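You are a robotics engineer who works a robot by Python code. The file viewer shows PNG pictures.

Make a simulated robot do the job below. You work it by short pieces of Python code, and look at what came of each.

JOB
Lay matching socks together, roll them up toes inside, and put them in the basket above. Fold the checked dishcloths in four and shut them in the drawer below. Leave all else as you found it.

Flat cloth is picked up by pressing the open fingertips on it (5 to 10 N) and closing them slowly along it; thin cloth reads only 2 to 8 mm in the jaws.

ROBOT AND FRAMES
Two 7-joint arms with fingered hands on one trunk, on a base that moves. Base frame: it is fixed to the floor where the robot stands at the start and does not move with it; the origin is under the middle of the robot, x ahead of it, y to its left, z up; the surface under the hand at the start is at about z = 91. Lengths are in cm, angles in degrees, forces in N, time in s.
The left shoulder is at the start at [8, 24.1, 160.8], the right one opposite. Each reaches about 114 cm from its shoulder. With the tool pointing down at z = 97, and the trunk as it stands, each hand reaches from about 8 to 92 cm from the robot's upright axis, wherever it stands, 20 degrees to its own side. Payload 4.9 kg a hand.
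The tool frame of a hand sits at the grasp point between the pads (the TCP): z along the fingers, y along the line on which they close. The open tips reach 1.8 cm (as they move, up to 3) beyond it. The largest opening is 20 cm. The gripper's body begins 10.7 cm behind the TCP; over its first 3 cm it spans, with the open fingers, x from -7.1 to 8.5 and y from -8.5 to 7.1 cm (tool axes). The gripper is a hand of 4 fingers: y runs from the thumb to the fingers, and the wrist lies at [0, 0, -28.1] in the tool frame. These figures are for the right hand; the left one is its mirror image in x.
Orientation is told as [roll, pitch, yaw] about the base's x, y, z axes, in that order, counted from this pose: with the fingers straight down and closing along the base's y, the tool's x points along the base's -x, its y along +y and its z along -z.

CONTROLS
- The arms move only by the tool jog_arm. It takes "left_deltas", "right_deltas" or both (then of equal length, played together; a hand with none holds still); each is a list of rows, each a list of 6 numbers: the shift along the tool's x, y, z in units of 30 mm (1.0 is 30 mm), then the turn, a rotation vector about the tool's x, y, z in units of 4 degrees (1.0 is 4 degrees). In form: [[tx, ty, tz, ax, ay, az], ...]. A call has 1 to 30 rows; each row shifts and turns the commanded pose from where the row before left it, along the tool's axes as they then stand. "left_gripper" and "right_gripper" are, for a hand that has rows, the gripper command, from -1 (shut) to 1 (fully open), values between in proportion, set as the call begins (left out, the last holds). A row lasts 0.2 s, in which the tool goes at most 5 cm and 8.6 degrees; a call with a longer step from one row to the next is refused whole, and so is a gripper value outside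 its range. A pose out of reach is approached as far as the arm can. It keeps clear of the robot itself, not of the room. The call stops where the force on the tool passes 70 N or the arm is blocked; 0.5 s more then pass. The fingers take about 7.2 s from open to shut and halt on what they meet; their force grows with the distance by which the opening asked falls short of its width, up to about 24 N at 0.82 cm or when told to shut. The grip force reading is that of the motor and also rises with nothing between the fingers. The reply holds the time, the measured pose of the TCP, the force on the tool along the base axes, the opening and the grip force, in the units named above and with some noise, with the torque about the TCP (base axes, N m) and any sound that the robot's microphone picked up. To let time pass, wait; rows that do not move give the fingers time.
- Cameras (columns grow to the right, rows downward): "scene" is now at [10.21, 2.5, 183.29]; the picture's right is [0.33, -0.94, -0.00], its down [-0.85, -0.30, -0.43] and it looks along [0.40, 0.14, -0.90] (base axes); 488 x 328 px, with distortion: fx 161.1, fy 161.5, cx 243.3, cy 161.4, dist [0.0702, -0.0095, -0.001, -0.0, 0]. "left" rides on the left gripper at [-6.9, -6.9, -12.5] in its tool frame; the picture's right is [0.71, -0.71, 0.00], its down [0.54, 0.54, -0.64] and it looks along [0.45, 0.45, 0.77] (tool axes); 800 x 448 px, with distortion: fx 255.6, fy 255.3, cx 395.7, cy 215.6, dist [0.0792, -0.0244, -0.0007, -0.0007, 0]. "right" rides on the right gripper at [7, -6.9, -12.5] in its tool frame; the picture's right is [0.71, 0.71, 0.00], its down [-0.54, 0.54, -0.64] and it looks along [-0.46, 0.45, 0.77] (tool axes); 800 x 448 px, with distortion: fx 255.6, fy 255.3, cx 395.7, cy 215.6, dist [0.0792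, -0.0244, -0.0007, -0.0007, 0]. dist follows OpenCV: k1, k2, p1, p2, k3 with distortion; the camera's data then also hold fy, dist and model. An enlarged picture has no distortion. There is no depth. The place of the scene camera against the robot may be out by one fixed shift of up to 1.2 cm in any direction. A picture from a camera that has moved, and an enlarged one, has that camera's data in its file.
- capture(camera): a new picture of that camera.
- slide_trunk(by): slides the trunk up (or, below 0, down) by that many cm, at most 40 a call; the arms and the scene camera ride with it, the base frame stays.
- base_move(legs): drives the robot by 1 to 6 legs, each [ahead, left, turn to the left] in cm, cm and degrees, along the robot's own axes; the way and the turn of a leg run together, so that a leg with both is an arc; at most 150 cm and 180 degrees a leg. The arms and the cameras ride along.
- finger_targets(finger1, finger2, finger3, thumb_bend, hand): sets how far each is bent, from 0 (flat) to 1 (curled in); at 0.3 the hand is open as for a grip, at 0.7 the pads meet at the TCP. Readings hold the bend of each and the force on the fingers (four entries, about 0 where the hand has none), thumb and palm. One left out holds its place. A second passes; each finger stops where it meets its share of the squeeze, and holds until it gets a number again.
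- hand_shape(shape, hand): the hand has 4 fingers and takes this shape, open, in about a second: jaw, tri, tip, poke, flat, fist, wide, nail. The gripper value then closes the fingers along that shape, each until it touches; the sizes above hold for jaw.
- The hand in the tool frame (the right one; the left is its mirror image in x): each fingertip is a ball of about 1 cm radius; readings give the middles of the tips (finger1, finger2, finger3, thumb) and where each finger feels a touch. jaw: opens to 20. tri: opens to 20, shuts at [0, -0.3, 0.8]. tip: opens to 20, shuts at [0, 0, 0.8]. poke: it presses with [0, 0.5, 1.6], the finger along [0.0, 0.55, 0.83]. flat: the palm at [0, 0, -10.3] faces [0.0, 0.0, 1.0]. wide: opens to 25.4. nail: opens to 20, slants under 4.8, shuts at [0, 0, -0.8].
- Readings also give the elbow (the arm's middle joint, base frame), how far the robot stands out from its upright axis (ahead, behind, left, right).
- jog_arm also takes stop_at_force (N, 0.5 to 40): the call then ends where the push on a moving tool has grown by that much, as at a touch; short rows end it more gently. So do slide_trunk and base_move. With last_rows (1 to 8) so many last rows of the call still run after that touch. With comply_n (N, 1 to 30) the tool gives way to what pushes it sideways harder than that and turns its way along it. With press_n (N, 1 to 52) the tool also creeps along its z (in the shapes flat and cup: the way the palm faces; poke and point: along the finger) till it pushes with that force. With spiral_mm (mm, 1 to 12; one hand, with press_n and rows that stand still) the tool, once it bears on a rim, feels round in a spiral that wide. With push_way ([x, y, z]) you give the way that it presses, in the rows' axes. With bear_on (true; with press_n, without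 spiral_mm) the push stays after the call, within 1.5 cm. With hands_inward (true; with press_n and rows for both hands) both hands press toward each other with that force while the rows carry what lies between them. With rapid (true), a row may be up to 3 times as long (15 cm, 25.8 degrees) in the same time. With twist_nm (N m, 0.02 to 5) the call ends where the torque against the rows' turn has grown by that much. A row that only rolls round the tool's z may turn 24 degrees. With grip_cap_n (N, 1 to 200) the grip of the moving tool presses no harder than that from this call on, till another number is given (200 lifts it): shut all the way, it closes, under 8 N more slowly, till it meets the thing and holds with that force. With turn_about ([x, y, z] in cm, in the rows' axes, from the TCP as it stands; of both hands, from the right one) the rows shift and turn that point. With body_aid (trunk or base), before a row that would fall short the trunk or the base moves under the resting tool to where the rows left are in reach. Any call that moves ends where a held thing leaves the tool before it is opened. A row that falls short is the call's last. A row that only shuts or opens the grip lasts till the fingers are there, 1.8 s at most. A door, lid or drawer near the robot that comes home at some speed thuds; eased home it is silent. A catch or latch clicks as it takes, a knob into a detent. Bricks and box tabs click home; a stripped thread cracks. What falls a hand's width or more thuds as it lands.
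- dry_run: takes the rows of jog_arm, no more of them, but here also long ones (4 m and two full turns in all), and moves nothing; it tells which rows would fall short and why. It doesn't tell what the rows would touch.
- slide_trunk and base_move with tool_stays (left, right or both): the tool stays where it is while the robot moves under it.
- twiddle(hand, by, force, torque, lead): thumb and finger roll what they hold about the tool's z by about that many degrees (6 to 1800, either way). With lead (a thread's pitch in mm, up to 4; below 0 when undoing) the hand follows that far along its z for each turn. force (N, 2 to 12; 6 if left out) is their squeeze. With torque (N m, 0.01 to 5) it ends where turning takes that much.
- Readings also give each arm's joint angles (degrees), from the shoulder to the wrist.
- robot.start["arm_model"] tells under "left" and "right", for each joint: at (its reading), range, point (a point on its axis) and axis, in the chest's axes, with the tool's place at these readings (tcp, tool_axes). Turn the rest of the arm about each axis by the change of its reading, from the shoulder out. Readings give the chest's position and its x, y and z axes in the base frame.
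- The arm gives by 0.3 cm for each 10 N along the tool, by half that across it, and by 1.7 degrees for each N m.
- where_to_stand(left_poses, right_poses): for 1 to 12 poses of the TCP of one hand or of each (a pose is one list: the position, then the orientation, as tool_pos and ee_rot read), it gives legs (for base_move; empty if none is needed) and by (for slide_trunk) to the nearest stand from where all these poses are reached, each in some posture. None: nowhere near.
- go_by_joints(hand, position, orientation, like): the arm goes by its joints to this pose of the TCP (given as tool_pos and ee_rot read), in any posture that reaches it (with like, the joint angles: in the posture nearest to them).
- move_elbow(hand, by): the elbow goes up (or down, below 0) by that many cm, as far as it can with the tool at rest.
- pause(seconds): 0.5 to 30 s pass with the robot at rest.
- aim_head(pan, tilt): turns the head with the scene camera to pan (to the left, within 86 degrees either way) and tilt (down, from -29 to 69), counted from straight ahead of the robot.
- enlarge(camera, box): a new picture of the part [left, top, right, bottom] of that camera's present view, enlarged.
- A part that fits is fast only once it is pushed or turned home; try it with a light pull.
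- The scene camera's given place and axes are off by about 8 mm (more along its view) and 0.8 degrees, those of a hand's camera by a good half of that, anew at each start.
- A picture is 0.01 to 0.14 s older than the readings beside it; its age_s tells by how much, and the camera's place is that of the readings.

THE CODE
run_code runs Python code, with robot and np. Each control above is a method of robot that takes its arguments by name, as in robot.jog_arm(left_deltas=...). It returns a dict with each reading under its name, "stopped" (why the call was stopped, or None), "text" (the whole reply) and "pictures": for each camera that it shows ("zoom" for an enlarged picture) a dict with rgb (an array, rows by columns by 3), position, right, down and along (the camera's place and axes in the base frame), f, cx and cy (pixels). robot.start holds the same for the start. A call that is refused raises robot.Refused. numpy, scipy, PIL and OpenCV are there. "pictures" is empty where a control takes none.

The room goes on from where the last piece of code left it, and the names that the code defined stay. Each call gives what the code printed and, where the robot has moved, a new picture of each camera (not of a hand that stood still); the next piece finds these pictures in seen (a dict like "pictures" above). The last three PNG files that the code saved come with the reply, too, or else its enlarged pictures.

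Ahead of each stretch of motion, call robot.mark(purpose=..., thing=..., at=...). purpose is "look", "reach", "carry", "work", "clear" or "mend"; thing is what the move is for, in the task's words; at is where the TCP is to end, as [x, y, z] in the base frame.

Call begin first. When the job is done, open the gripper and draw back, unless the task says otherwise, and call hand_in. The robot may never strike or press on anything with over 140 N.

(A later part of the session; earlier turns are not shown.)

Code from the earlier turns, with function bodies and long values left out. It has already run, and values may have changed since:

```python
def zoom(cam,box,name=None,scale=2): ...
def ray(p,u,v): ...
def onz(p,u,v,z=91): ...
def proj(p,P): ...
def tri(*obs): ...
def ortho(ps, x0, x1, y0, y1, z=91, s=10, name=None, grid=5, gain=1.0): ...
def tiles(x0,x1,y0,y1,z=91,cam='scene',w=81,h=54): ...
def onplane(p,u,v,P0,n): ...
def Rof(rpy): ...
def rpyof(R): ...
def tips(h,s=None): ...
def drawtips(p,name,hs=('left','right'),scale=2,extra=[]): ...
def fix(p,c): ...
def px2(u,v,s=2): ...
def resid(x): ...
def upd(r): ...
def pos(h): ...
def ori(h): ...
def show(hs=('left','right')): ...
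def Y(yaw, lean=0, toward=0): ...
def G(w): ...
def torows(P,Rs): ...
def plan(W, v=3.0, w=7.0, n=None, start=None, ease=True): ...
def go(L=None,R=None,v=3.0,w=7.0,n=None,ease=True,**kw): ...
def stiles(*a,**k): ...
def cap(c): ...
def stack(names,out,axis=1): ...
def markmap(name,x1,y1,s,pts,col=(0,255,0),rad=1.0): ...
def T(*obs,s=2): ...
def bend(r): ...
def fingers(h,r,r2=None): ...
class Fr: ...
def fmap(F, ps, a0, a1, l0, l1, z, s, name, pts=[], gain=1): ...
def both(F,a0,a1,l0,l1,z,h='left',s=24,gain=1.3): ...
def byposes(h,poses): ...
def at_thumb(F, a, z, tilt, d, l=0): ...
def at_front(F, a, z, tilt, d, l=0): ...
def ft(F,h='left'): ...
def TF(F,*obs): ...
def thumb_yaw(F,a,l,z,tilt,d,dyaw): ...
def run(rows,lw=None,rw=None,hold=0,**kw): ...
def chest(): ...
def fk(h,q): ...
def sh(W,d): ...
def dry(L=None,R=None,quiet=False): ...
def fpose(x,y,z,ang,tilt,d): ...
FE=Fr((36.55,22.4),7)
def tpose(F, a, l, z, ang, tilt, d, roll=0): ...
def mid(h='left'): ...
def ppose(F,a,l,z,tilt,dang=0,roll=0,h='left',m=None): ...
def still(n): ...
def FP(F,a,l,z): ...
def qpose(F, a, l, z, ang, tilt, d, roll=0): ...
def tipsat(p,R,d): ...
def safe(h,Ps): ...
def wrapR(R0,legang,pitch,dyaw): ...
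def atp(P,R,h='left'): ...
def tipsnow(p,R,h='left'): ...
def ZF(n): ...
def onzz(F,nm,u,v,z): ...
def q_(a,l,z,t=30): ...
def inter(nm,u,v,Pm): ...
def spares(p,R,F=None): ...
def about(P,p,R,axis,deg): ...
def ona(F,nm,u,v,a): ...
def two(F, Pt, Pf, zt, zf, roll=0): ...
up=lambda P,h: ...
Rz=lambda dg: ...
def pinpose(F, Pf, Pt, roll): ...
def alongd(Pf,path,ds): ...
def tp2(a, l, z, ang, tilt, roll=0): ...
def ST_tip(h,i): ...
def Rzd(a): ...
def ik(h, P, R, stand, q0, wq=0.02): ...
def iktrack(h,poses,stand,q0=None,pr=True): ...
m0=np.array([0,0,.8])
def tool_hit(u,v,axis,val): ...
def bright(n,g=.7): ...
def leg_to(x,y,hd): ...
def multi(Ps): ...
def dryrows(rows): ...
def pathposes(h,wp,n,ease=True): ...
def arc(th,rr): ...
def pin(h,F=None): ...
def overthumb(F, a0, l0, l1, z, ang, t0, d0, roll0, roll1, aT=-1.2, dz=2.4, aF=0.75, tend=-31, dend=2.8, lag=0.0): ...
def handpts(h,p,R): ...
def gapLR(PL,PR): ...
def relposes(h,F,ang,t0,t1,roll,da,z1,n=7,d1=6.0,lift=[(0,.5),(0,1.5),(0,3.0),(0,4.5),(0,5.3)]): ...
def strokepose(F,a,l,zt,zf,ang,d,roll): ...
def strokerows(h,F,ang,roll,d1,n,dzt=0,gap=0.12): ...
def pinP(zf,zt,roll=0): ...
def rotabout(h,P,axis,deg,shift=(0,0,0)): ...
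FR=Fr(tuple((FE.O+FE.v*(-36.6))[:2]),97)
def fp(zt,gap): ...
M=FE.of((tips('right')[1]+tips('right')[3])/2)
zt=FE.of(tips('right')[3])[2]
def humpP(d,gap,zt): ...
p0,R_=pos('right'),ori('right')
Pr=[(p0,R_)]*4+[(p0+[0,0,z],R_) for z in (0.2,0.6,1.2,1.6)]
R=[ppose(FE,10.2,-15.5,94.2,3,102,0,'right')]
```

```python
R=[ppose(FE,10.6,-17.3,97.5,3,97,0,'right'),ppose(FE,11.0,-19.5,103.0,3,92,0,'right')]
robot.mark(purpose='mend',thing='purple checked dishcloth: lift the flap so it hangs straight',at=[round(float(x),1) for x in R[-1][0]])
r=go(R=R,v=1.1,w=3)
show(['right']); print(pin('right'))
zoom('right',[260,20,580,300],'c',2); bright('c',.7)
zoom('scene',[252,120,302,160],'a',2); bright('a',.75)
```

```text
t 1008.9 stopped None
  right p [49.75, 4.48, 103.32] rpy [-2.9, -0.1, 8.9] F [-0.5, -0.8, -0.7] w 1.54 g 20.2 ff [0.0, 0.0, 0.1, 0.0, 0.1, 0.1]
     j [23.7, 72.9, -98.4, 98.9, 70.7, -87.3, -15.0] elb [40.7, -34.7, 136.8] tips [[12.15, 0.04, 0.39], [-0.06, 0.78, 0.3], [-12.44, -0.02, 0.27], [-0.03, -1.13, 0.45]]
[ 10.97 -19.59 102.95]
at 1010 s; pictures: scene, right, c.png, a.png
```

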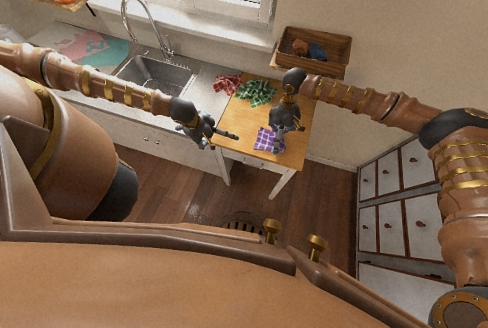

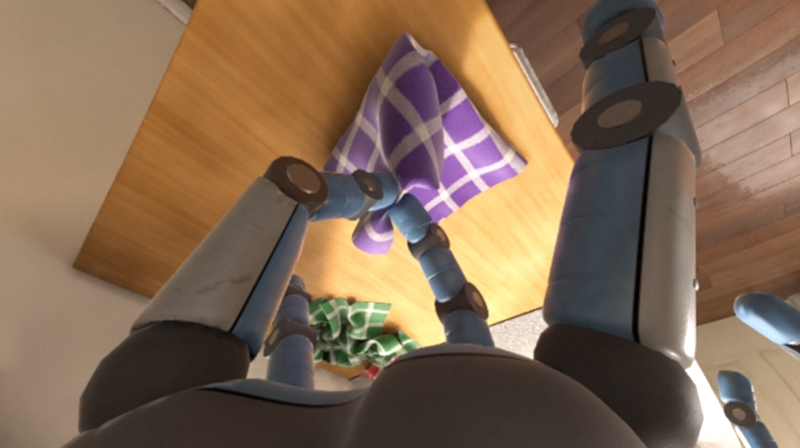

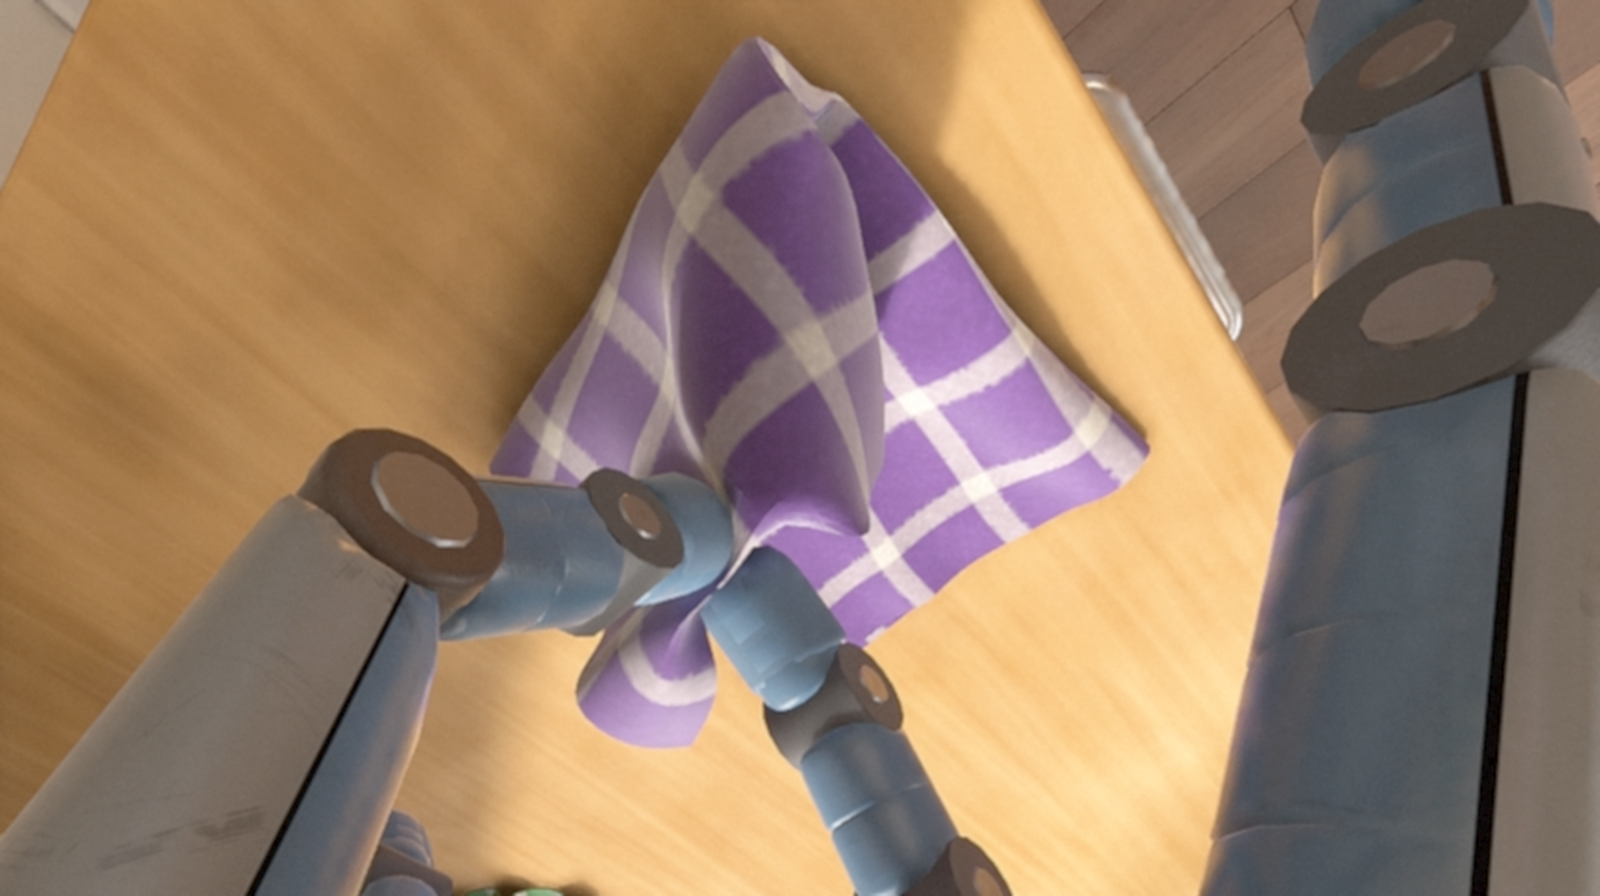

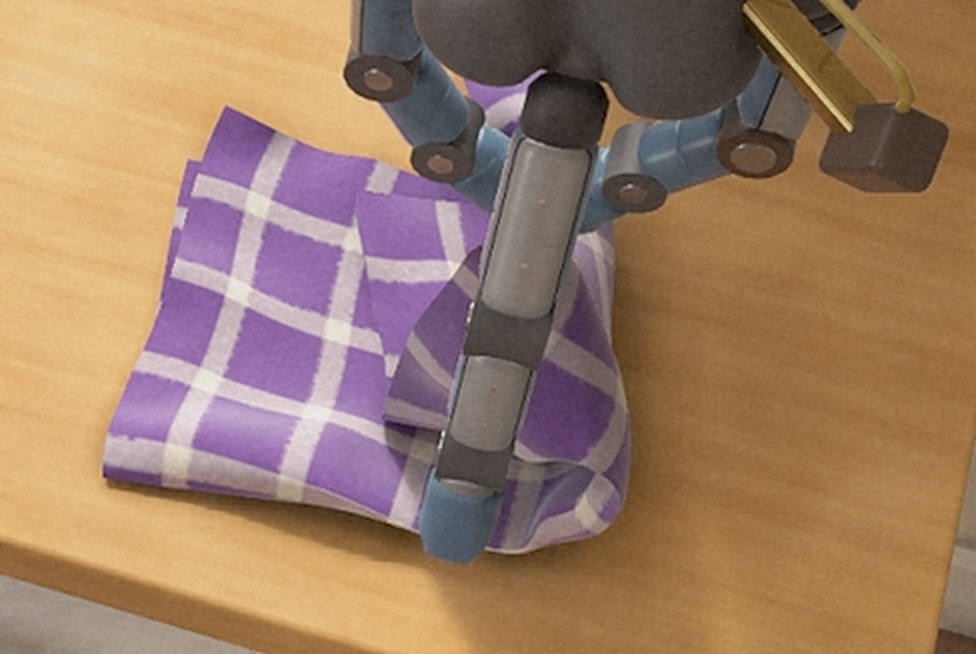

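```python
R=[ppose(FE,12.2,-28,104.3,-10,90,0,'right'),ppose(FE,13.2,-38,98.5,-27,90,0,'right'),ppose(FE,13.3,-43,89,-40,90,0,'right')]
LH=qpose(FE,11.5,-16.5,96.5,-53,4,7,0)
L=[(pos('left'),ori('left')),qpose(FE,8,-2,101,-25,-4,7,0),LH]
rows=plan({'left':L,'right':R},v=1.9,w=5); g=gapLR(list(zip(*plan.poses['left'])),list(zip(*plan.poses['right']))); print(g,len(rows['left']),spares(*LH))
if min(g)>2 and dryrows(rows):
    robot.mark(purpose='mend',thing='purple checked dishcloth: open the short fold again',at=[round(float(x),1) for x in R[-1][0]])
    r=run(rows)
show(); print(pin('right'))
zoom('right',[260,60,620,330],'c',2); bright('c',.7)
zoom('scene',[258,120,318,170],'a',2); bright('a',.75)
```

```text
[15.7, 15.9, 16.6, 17.7, 19.2, 21.2, 23.0, 24.6, 25.8, 26.5, 26.7, 26.5, 26.0, 25.4, 24.7, 24.2, 23.8, 23.6, 23.3, 23.1, 22.8, 22.6, 22.4, 22.3, 22.1, 22.0, 22.0, 22.0] 27 [array([ -2.8, -20.9,  98.8]), array([22.5, -6.3, 98.8])]
every row is in reach
t 1019.9 stopped None
  left p [47.91, 10.01, 97.6] rpy [-4.0, 0.0, -143.0] F [-1.4, -1.6, 0.3] w 5.02 g 0.1 ff [0.0, 0.1, 0.0, 0.1, 0.0, 0.0]
     j [21.8, 91.0, -123.9, 99.8, 85.9, -60.1, 19.3] elb [34.5, 40.0, 149.0] tips [[-14.6, 0.01, -1.29], [0.09, 3.53, 0.88], [14.59, -0.01, -1.29], [0.03, -3.58, 0.88]]
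  right p [54.9, -18.79, 89.32] rpy [40.1, 0.0, 6.8] F [1.3, -1.6, 1.7] w 1.5 g 19.5 ff [0.0, 0.1, 0.0, 0.1, 0.0, 0.0]
     j [65.3, 51.4, -98.4, 81.4, 92.5, -66.1, -80.3] elb [20.2, -53.5, 122.2] tips [[12.15, 0.04, 0.39], [-0.06, 0.78, 0.3], [-12.44, -0.02, 0.27], [-0.01, -1.0, 0.41]]
[ 13.23 -42.97  88.98]
at 1021 s; pictures: scene, right, left, c.png, a.png
```

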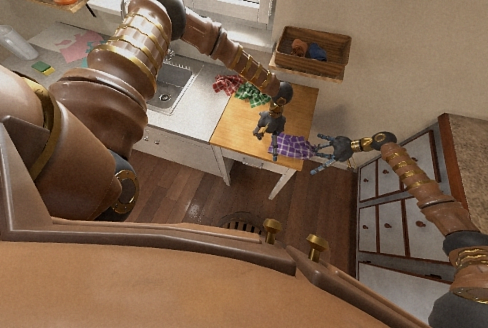

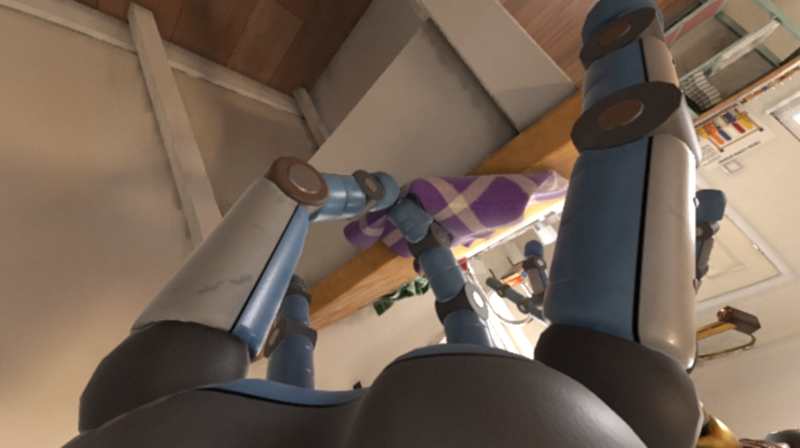

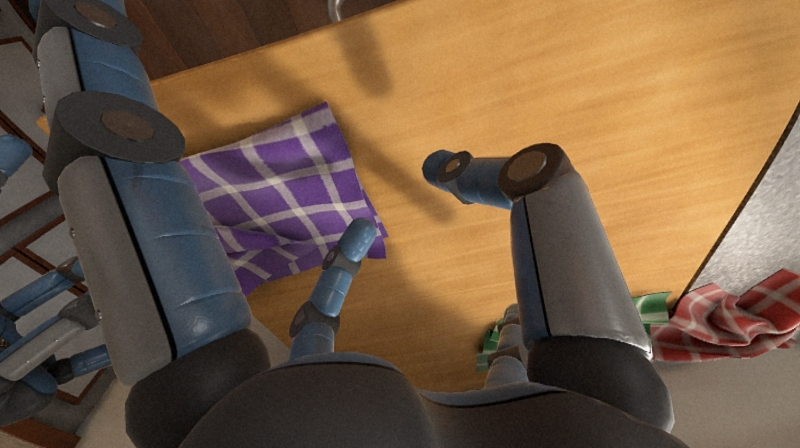

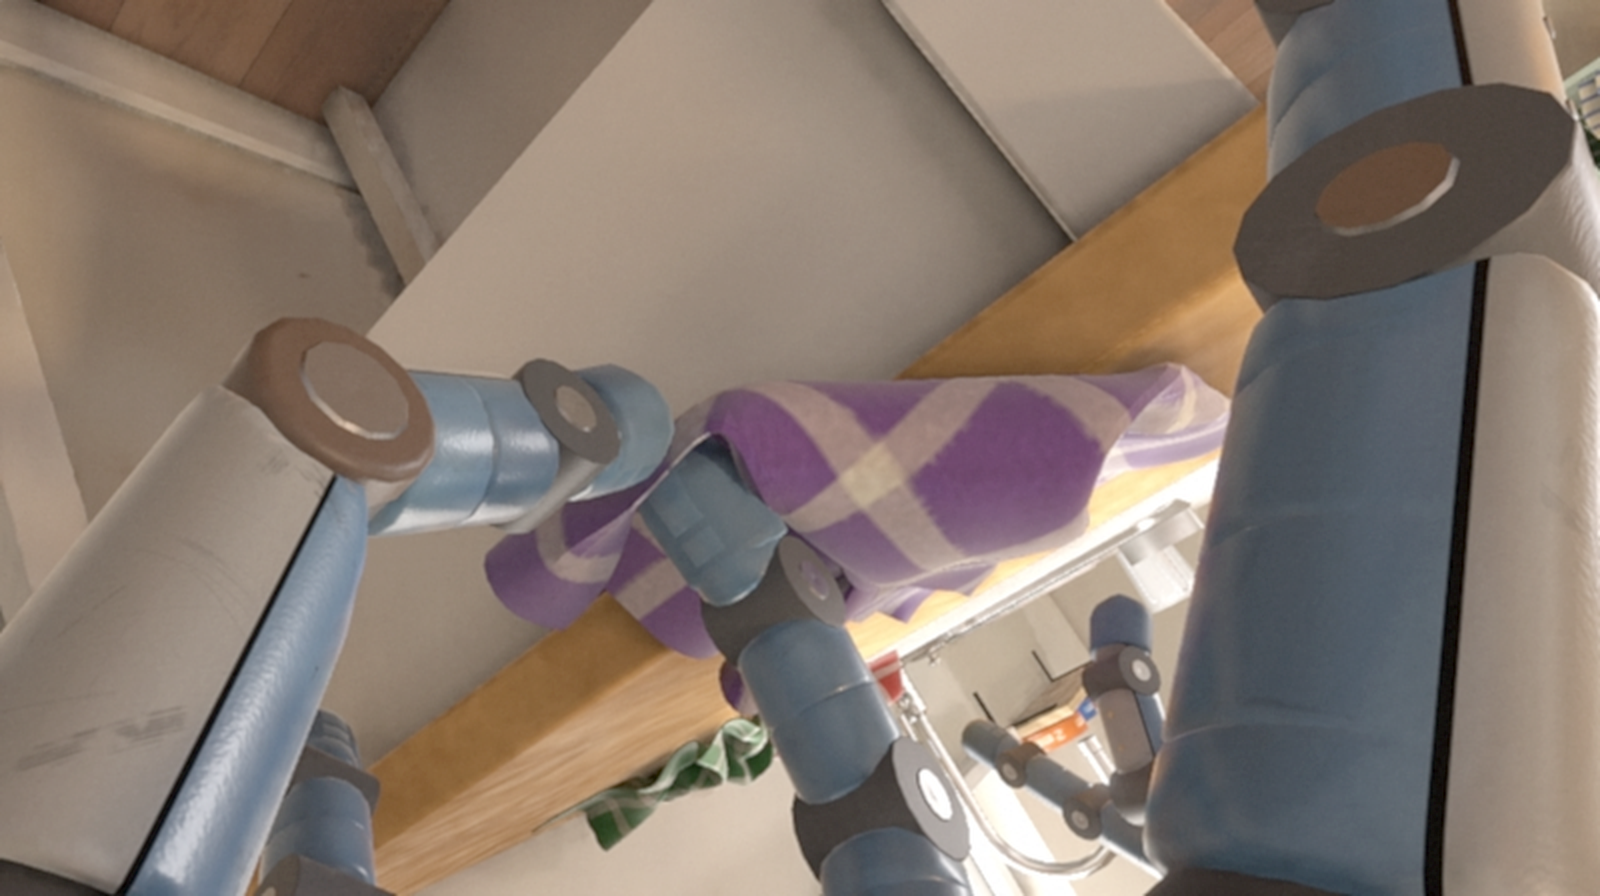

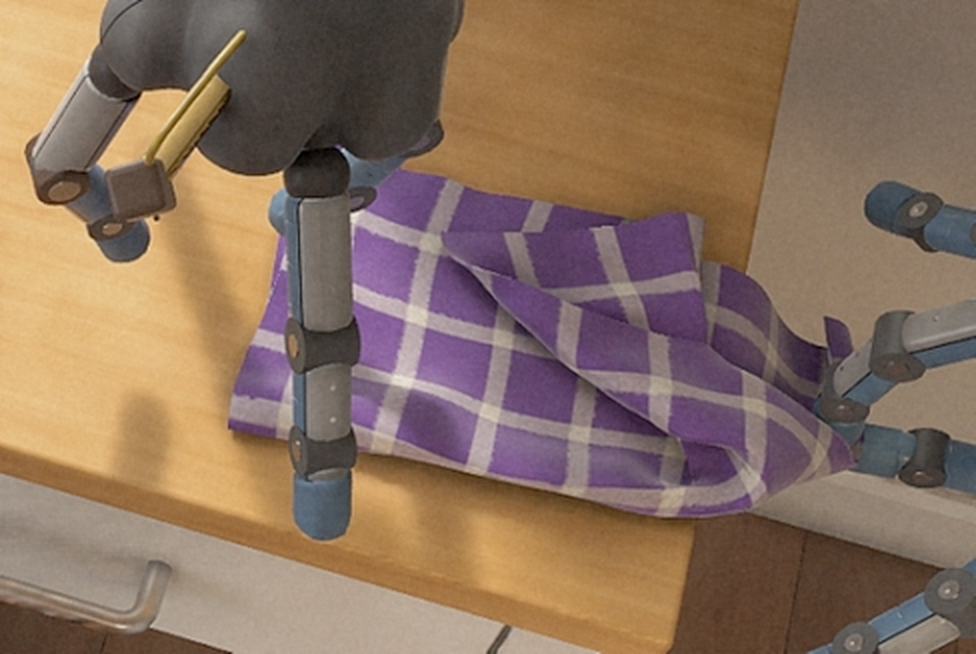

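```python
both(FE,0,26,-46,-10,91.6,'left',24,1.4); ft(FE,'left')
```

```text
front,rear: [array([ 11.57, -16.63,  96.48]), array([  7.98, -10.52,  96.97])]
at 1025 s; pictures: o.png
```

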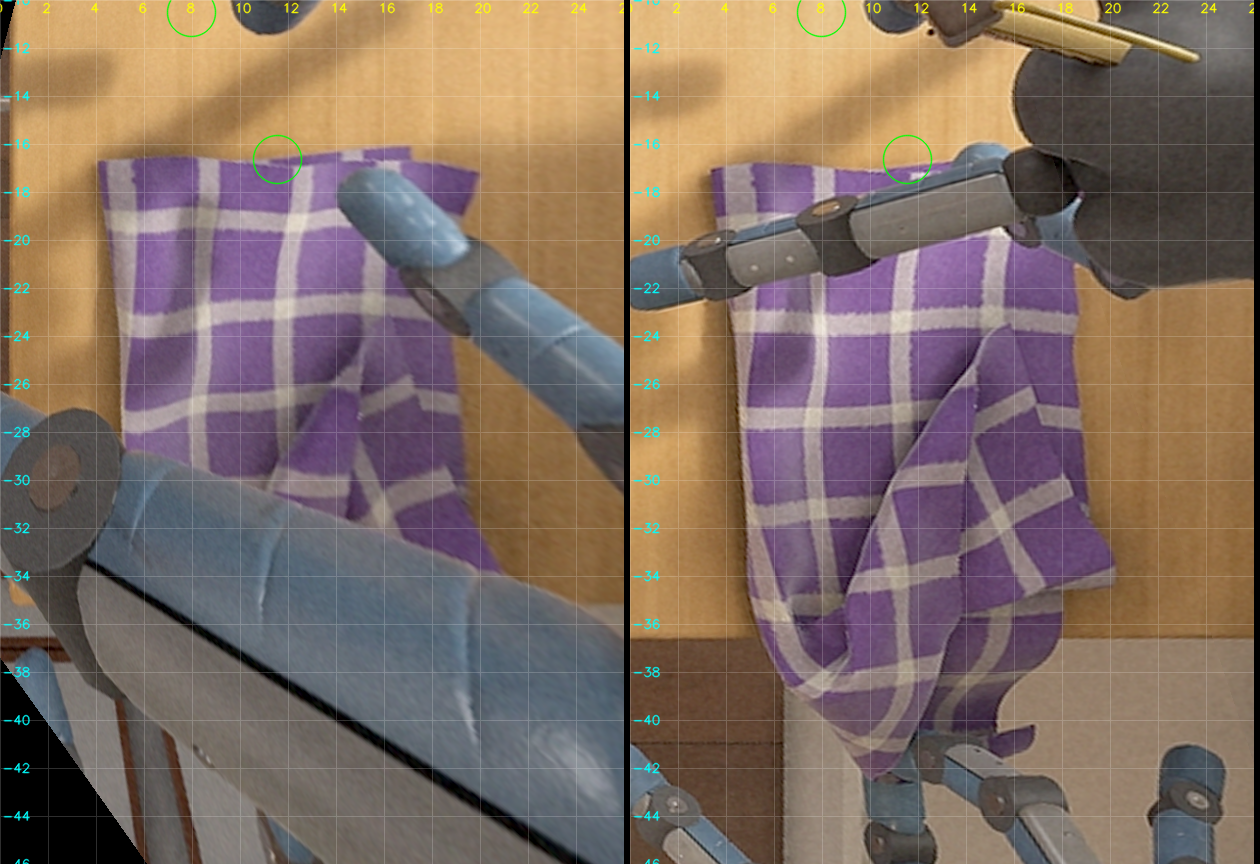

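```python
Pl=[qpose(FE,11.3,l,z,-53,4,7.1,0) for l,z in [(-17.3,95.9),(-18.4,94.7),(-19.1,93.4),(-19.3,92.6),(-19.3,92.2),(-19.3,92.05),(-19.3,92.03)]]
u=np.linspace(0,1,11)[1:]; u=u*u*(3-2*u)
Pl+=[qpose(FE,11.3+0.4*s,-19.3-7.5*s,92.03,-53,4,7.1,0) for s in u]
Pr=[(pos('right'),ori('right'))]*7
for s in u:
    Lh=6.75+7.3*s; an=np.radians(19.5+(52-19.5)*s); Pr.append(ppose(FE,13.2,-36.65-Lh*np.cos(an),91.2-Lh*np.sin(an),-40,90,0,'right'))
print(gapLR(Pl,Pr)); rows=multi({'left':Pl,'right':Pr})
if dryrows(rows):
    robot.mark(purpose='mend',thing='purple checked dishcloth: let the strip hang over the edge to straighten',at=[round(float(x),1) for x in Pl[-1][0]])
    r=run(rows); show(); ft(FE,'left')
    if not r['bad']:
        zf=FE.of(tips('left')[1])[2]
        u=np.linspace(0,1,11)[1:]; u=u*u*(3-2*u)
        Pl=[qpose(FE,11.7,-26.8,zf,-53,4,7.1,0)]*4+[qpose(FE,11.7,-26.8-8.2*s,zf,-53,4,7.1,0) for s in u]
        p0,R_=pos('right'),ori('right')
        Pr=[(p0,R_)]*4+[(p0+(FE.v*-9+np.array([0,0,4]))*s,R_) for s in u]
        print(gapLR(Pl,Pr)); rows=multi({'left':Pl,'right':Pr}); r=run(rows,rw=5)
show(); ft(FE,'left')
zoom('right',[260,0,620,300],'c',2); bright('c',.7)
zoom('scene',[268,125,328,180],'a',2); bright('a',.75)
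```

```text
[21.1, 19.7, 18.6, 18.2, 18.1, 18.1, 18.1, 18.2, 18.1, 18.0, 17.9, 17.7, 17.6, 17.4, 17.4, 17.3, 17.3]
left rows 17 max step 1.6 cm 0.0 deg
right rows 17 max step 1.4 cm 0.2 deg
every row is in reach
t 1031.8 stopped None
  left p [49.46, 0.06, 93.34] rpy [-3.5, 0.1, -143.0] F [-3.5, 0.5, 9.6] w 5.07 g 0.1 ff [0.0, 0.1, 0.1, 0.0, 0.0, 0.1]
     j [9.8, 84.7, -122.8, 88.0, 86.1, -60.3, 21.2] elb [36.9, 30.9, 144.4] tips [[-14.6, 0.01, -1.29], [-0.06, 3.5, 0.77], [14.59, -0.01, -1.29], [0.03, -3.61, 0.86]]
  right p [55.17, -21.06, 80.49] rpy [40.2, 0.0, 6.8] F [1.2, -1.7, 3.9] w 1.5 g 19.9 ff [0.0, 0.1, 0.0, 0.0, 0.0, 0.0]
     j [61.0, 46.5, -96.7, 65.8, 94.1, -64.5, -93.3] elb [20.8, -49.8, 119.6] tips [[12.15, 0.04, 0.39], [-0.06, 0.78, 0.3], [-12.44, -0.02, 0.27], [-0.01, -1.0, 0.41]]
front,rear: [array([ 11.76, -26.76,  92.36]), array([  8.29, -20.57,  92.7 ])]
[17.5, 17.5, 17.5, 17.5, 17.4, 17.2, 17.0, 16.8, 16.5, 16.3, 16.1, 15.9, 15.8, 15.8]
left rows 14 max step 1.2 cm 0.5 deg
right rows 14 max step 1.5 cm 0.0 deg
t 1035.1 stopped None
  left p [50.31, -8.08, 93.37] rpy [-4.2, -0.1, -142.9] F [-1.4, 1.8, 7.8] w 5.11 g 0.0 ff [0.0, 0.1, 0.1, 0.1, 0.1, 0.0]
     j [0.3, 82.8, -119.9, 78.8, 89.8, -63.1, 20.8] elb [37.6, 23.5, 142.8] tips [[-14.6, 0.01, -1.29], [-0.06, 3.5, 0.77], [14.59, -0.01, -1.29], [0.03, -3.61, 0.86]]
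  right p [56.29, -30.01, 84.5] rpy [40.1, 0.0, 6.8] F [0.7, 0.5, 1.5] w 4.92 g 0.0 ff [0.0, 0.0, 0.1, 0.0, 0.1, 0.1]
     j [65.7, 51.4, -95.6, 65.1, 98.0, -70.5, -97.7] elb [20.1, -53.7, 122.3] tips [[14.57, 0.0, -1.3], [0.02, 3.48, 0.73], [-14.4, -0.04, -1.09], [-0.02, -3.5, 0.82]]
front,rear: [array([ 11.61, -34.93,  92.35]), array([  8.13, -28.75,  92.78])]
at 1036 s; pictures: scene, right, left, c.png, a.png
```

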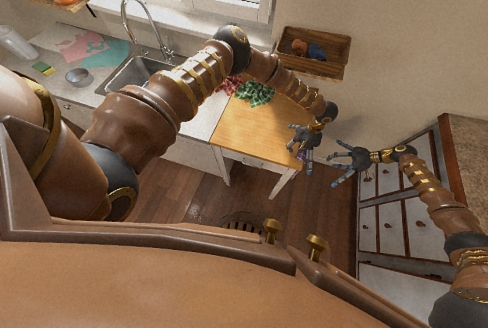

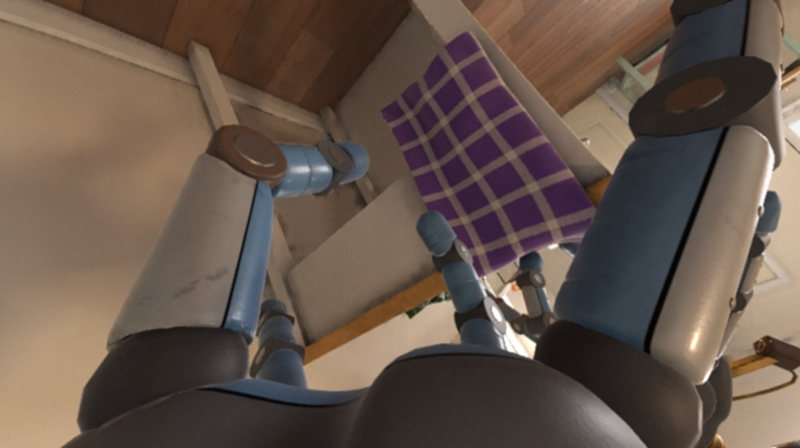

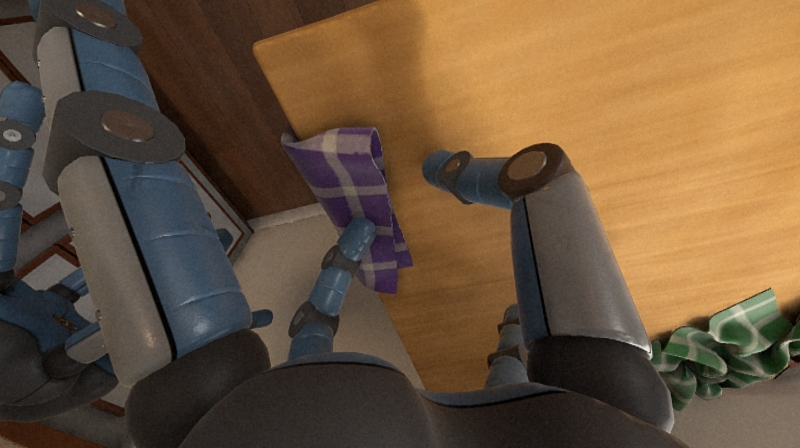

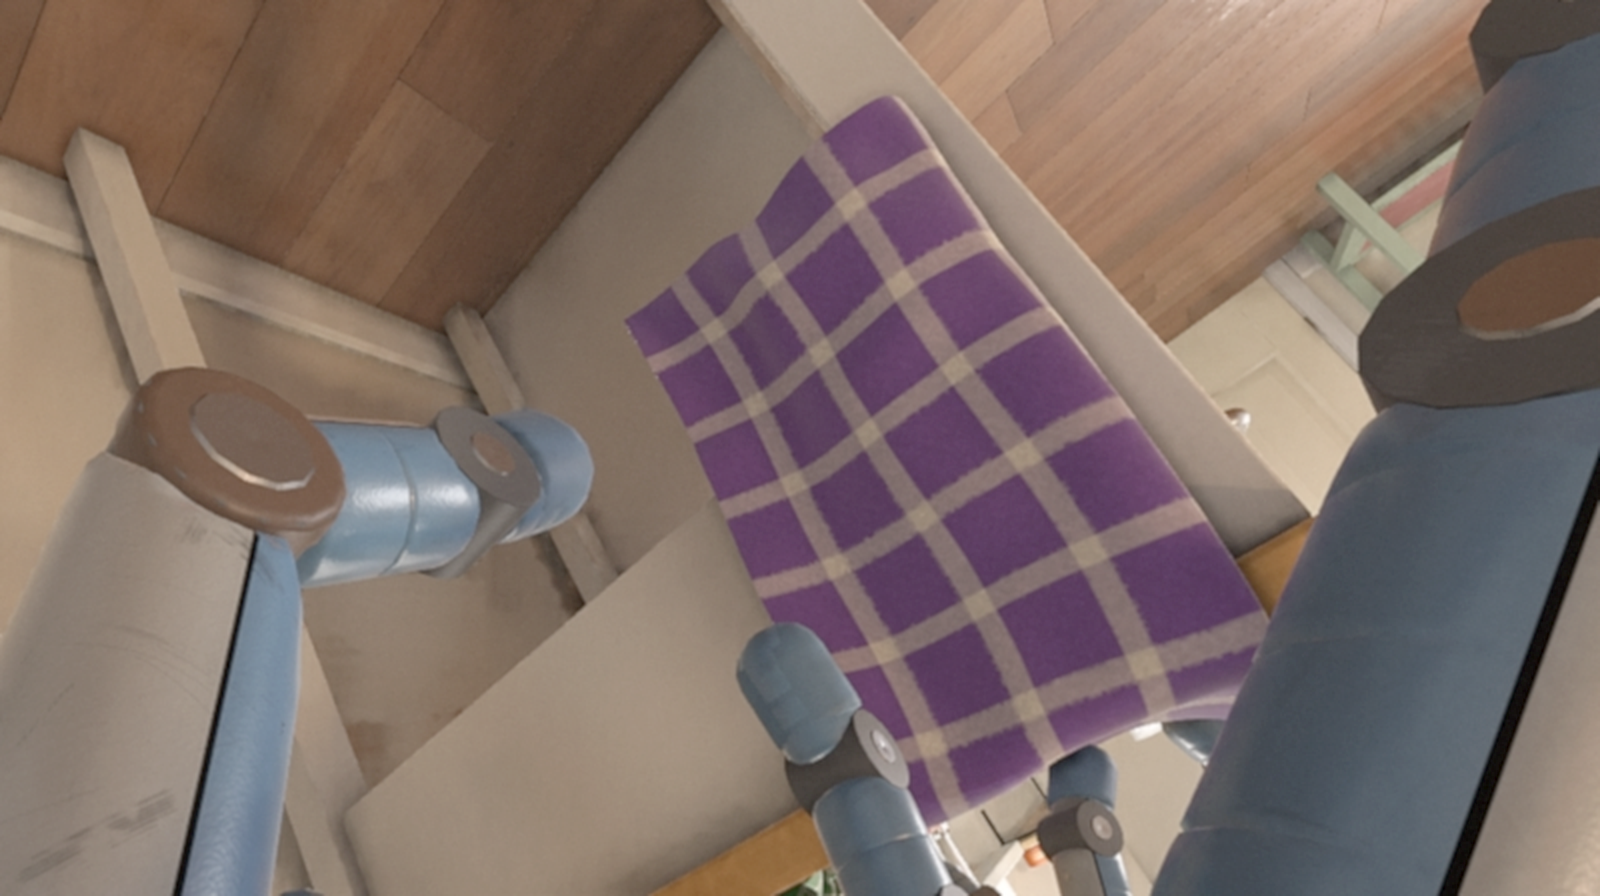

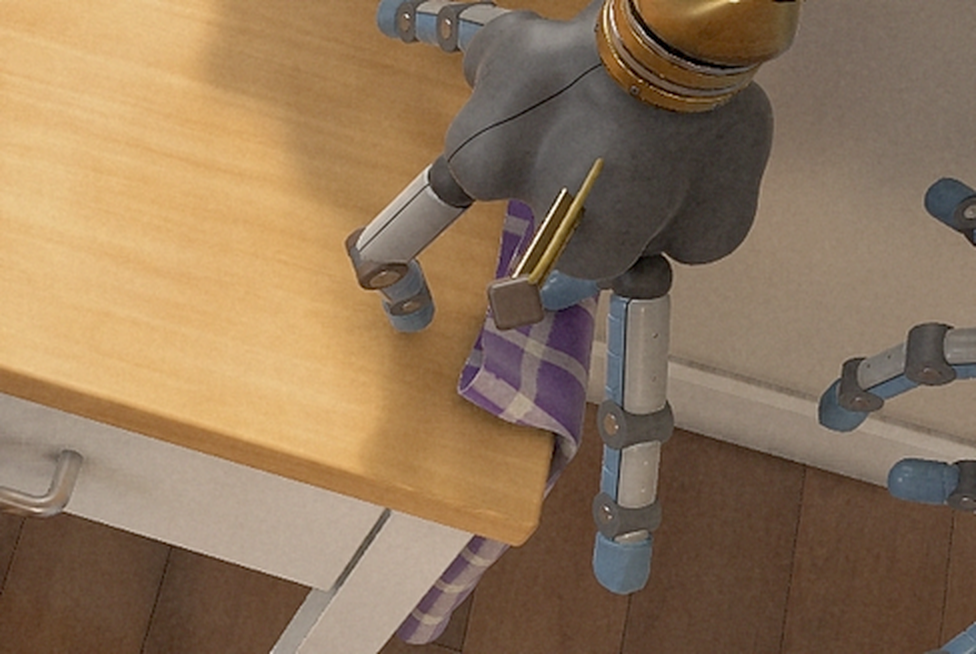

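```python
zf=FE.of(tips('left')[1])[2]
N=22; u=np.linspace(0,1,N+1)[1:]; a_=.2; vm=1/(1-a_); u=np.where(u<a_,vm*u*u/(2*a_),np.where(u>1-a_,1-vm*(1-u)**2/(2*a_),vm*(u-a_/2)))
Pl=[qpose(FE,11.6,-34.93+26.9*s,zf,-53,4,7.1,0) for s in u]
H=qpose(FR,5.3,-12,97.5,97,-19,7.0)
p0,R_=pos('right'),ori('right')
Pr=pathposes('right',[(p0+[0,0,9]+FE.v*1.5,R_),(H[0]-FE.v*6+[0,0,1],qpose(FR,5.3,-12,97.5,97,-27,7.0)[1]),H],N)
g=gapLR(Pl,Pr); print(g); rows=multi({'left':Pl,'right':Pr})
if min(g)>2 and dryrows(rows):
    robot.mark(purpose='mend',thing='purple checked dishcloth: draw the strip back on the table',at=[round(float(x),1) for x in Pl[-1][0]])
    r=run(rows)
show(); ft(FE,'left')
zoom('right',[260,60,620,330],'c',2); bright('c',.7)
both(FE,0,26,-42,-2,91.5,'right',20,1.4)
```

```text
[15.9, 16.0, 16.3, 16.8, 17.6, 18.6, 19.6, 20.7, 21.5, 21.9, 22.0, 21.9, 21.7, 21.3, 20.8, 20.4, 19.9, 19.5, 19.0, 18.7, 18.6, 18.5]
left rows 22 max step 1.5 cm 0.2 deg
right rows 22 max step 1.9 cm 2.1 deg
every row is in reach
t 1041.0 stopped None
  left p [46.89, 18.5, 93.38] rpy [-4.1, -0.1, -143.2] F [0.3, -2.2, 5.8] w 5.07 g 0.0 ff [0.0, 0.0, 0.1, 0.1, 0.0, 0.0]
     j [28.9, 89.7, -128.9, 100.2, 82.5, -55.7, 14.1] elb [31.7, 45.1, 147.6] tips [[-14.6, 0.01, -1.29], [0.16, 3.51, 0.8], [14.59, -0.01, -1.29], [0.03, -3.61, 0.86]]
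  right p [52.63, -10.84, 97.14] rpy [19.0, -0.1, 7.4] F [0.6, -2.1, 1.8] w 4.92 g 0.0 ff [0.0, 0.0, 0.1, 0.0, 0.0, 0.0]
     j [54.3, 63.1, -101.7, 101.6, 73.7, -70.5, -42.4] elb [28.3, -52.6, 129.5] tips [[14.57, 0.0, -1.3], [0.02, 3.48, 0.73], [-14.4, -0.04, -1.09], [-0.02, -3.5, 0.82]]
front,rear: [array([11.64, -8.04, 92.33]), array([ 7.99, -1.94, 92.78])]
at 1041 s; pictures: scene, right, left, c.png, o.png
```

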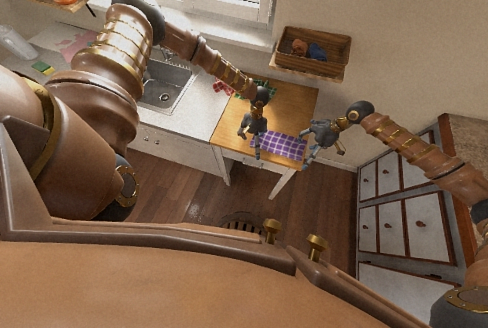

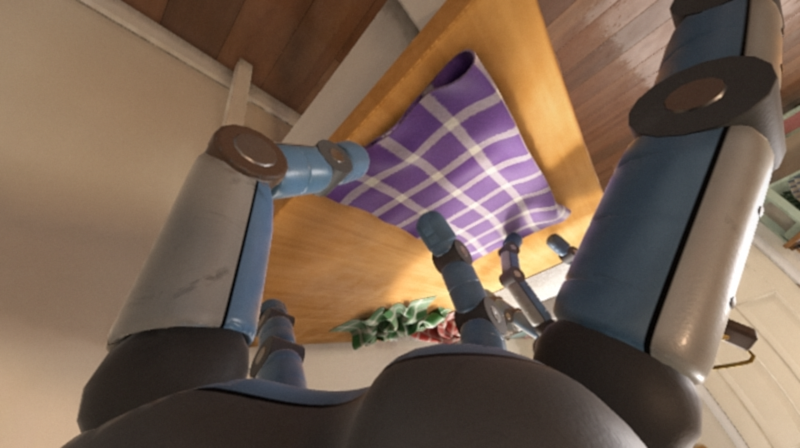

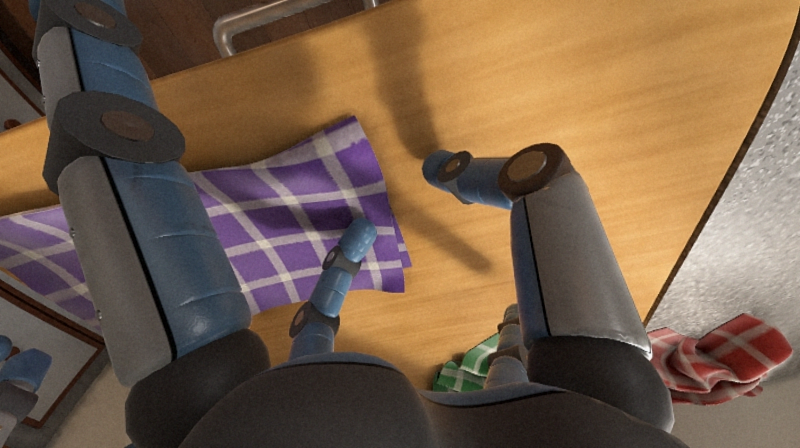

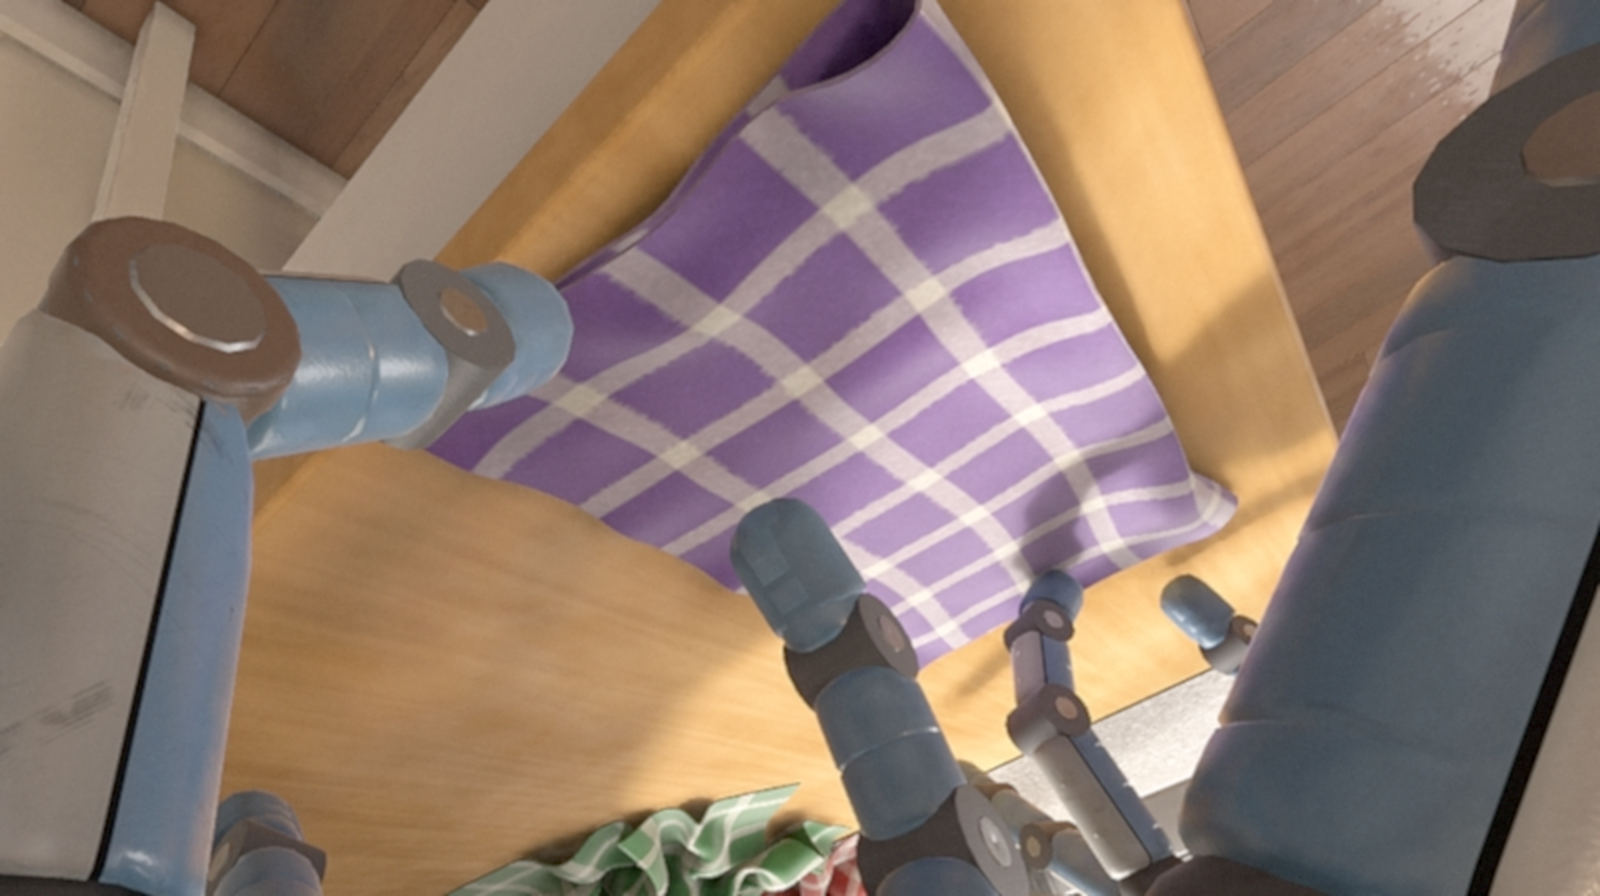

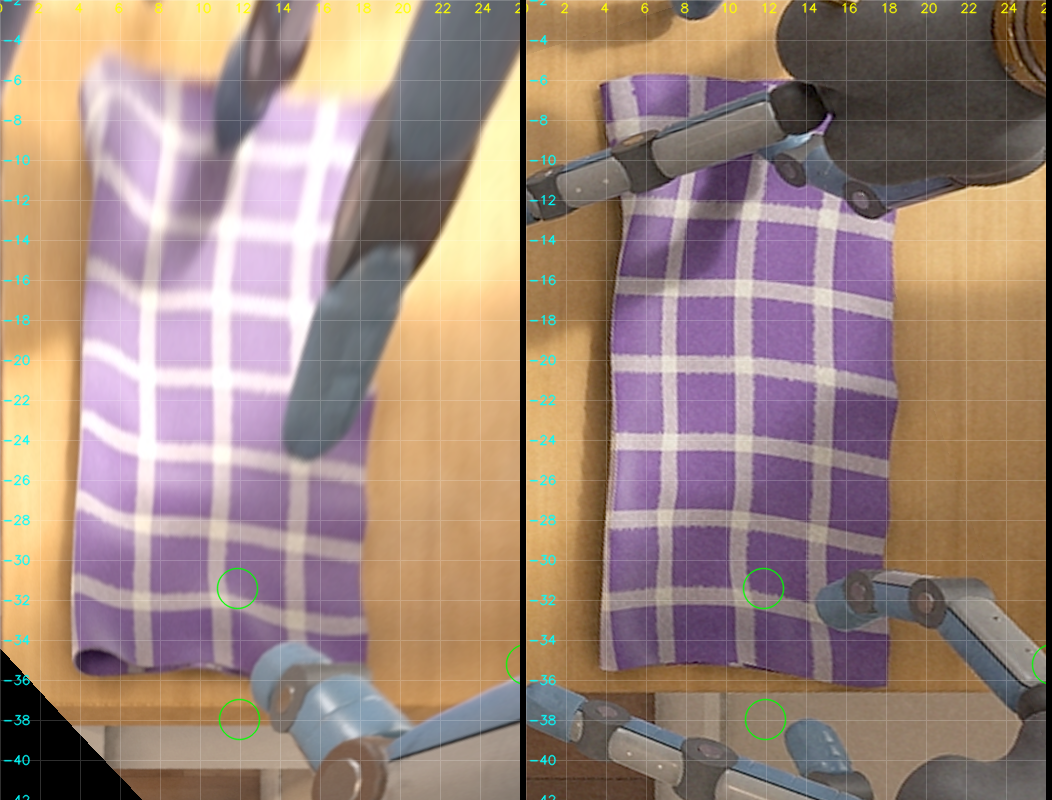

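```python
WL=ppose(FE,-8,14,101,-25,-35,0,'left',m0)
p0,R_=pos('left'),ori('left')
Pl=pathposes('left',[(p0+[0,0,3.5],R_),WL],14)
Pr=pathposes('right',[qpose(FR,5.2,-10.9,93.2,97,-20,7.0)],9)+[qpose(FR,5.2,-10.9,z,97,-20,7.0) for z in (92.7,92.3,92.1,92.08,92.08)]
print(gapLR(Pl,Pr)); rows=multi({'left':Pl,'right':Pr})
if dryrows(rows):
    robot.mark(purpose='reach',thing='purple checked dishcloth, end of the strip',at=[round(float(x),1) for x in Pr[-1][0]])
    r=run(rows); show(); ft(FR,'right')
    zf=FR.of(tips('right')[1])[2]
    if not r['bad']:
        Pr=overthumb(FR,5.2,-10.9,-10.9,zf,97,-20,7.0,0,0,aT=-1.35,aF=0.6,dend=2.3)
        r=run(multi({'right':Pr}),rw=0,grip_cap_n=20)
show(['right']); ft(FR,'right')
zoom('right',[290,80,510,280],'c',2); bright('c',.7)
C=np.array([FE.O+a*FE.u+l*FE.v for a in(0,26) for l in (-42,-4)])
fmap(FE,stiles(C[:,0].min(),C[:,0].max(),C[:,1].min(),C[:,1].max()),0,26,-42,-4,91.5,22,'map',tips('right'),1.4); print(pin('right'))
```

```text
[18.4, 18.3, 18.6, 19.6, 20.7, 21.7, 23.1, 24.9, 27.0, 29.8, 33.0, 36.1, 38.2, 38.9]
left rows 14 max step 4.1 cm 3.9 deg
right rows 14 max step 0.6 cm 0.2 deg
every row is in reach
t 1045.0 stopped None
  left p [26.61, 35.49, 101.64] rpy [24.6, 0.3, -118.1] F [-0.5, -1.4, 1.3] w 5.13 g 0.1 ff [0.1, 0.1, 0.1, 0.0, 0.1, 0.0]
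     j [85.8, 94.9, -137.1, 139.7, 33.9, -37.2, 41.7] elb [-5.5, 66.8, 151.61] tips [[-14.6, 0.01, -1.29], [-0.07, 3.52, 0.76], [14.59, -0.01, -1.29], [0.03, -3.61, 0.86]]
  right p [51.63, -10.8, 91.81] rpy [20.1, -0.2, 7.0] F [0.3, -1.7, 6.4] w 5.11 g 0.0 ff [0.1, 0.0, 0.1, 0.0, 0.7, 0.0]
     j [55.5, 59.0, -104.9, 97.7, 71.0, -66.5, -45.6] elb [26.6, -51.9, 126.8] tips [[14.57, 0.0, -1.3], [0.02, 3.48, 0.73], [-14.4, -0.04, -1.09], [-0.02, -3.5, 0.82]]
front,rear: [array([  5.33, -10.9 ,  92.32]), array([ -1.2 , -10.95,  89.84])]
4.63 -21.9 6.44 thumb [ -1.35 -10.9   89.92] [array([ 25.5, -35.7,  93.1]), array([ -3.7, -35.7,  93.1])]
4.03 -24.1 5.89 thumb [ -1.35 -10.9   89.92] [array([ 25.5, -36.1,  93. ]), array([ -3.7, -36.1,  93. ])]
3.41 -26.8 5.33 thumb [ -1.35 -10.9   89.92] [array([ 25.5, -36.5,  93. ]), array([ -3.7, -36.5,  93. ])]
2.78 -30.2 4.78 thumb [ -1.35 -10.9   89.92] [array([ 25.5, -36.9,  92.9]), array([ -3.7, -36.9,  92.9])]
2.12 -34.7 4.22 thumb [ -1.35 -10.9   89.92] [array([ 25.5, -37.4,  92.8]), array([ -3.7, -37.4,  92.8])]
1.42 -40.9 3.66 thumb [ -1.35 -10.9   89.92] [array([ 25.5, -37.9,  92.7]), array([ -3.7, -37.9,  92.7])]
0.92 -43 3.11 thumb [ -1.35 -10.9   90.2 ] [array([ 25.5, -38.2,  92.8]), array([ -3.7, -38.2,  92.8])]
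0.6 -43 2.55 thumb [ -1.27 -10.9   90.58] [array([ 25.5, -38.4,  93. ]), array([ -3.7, -38.4,  93. ])]
0.6 -43 2.3 thumb [ -1.08 -10.9   90.75] [array([ 25.5, -38.3,  93.1]), array([ -3.7, -38.3,  93.1])]
0.6 -42 2.3 thumb [ -1.11 -10.9   90.78] [array([ 25.5, -38.3,  93.1]), array([ -3.7, -38.3,  93.1])]
0.6 -38 2.3 thumb [ -1.21 -10.9   90.9 ] [array([ 25.5, -38.2,  93.3]), array([ -3.7, -38.2,  93.3])]
0.6 -34 2.3 thumb [ -1.31 -10.9   91.03] [array([ 25.5, -38.1,  93.4]), array([ -3.7, -38.1,  93.4])]
0.6 -31 2.3 thumb [ -1.37 -10.9   91.14] [array([ 25.5, -38.1,  93.5]), array([ -3.7, -38.1,  93.5])]
0.6 -31 2.3 thumb [ -1.37 -10.9   91.14] [array([ 25.5, -38.1,  93.5]), array([ -3.7, -38.1,  93.5])]
right rows 14 max step 0.5 cm 6.3 deg
t 1048.0 stopped None
  right p [51.9, -13.35, 92.44] rpy [30.9, 0.3, 6.8] F [1.0, -2.5, 5.5] w 0.0 g 5.1 ff [0.0, 0.0, 0.0, 0.1, 0.7, 0.1]
     j [62.6, 56.6, -103.6, 95.0, 81.8, -63.6, -59.3] elb [22.7, -54.3, 125.1] tips [[13.88, -0.05, -0.79], [-0.02, 1.06, 1.08], [-13.59, 0.06, -0.47], [-0.05, -0.93, 0.85]]
front,rear: [array([  0.71, -10.9 ,  92.06]), array([ -1.12, -10.92,  91.23])]
[ 10.91 -36.8   91.65]
at 1048 s; pictures: scene, right, left, c.png, map.png
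```

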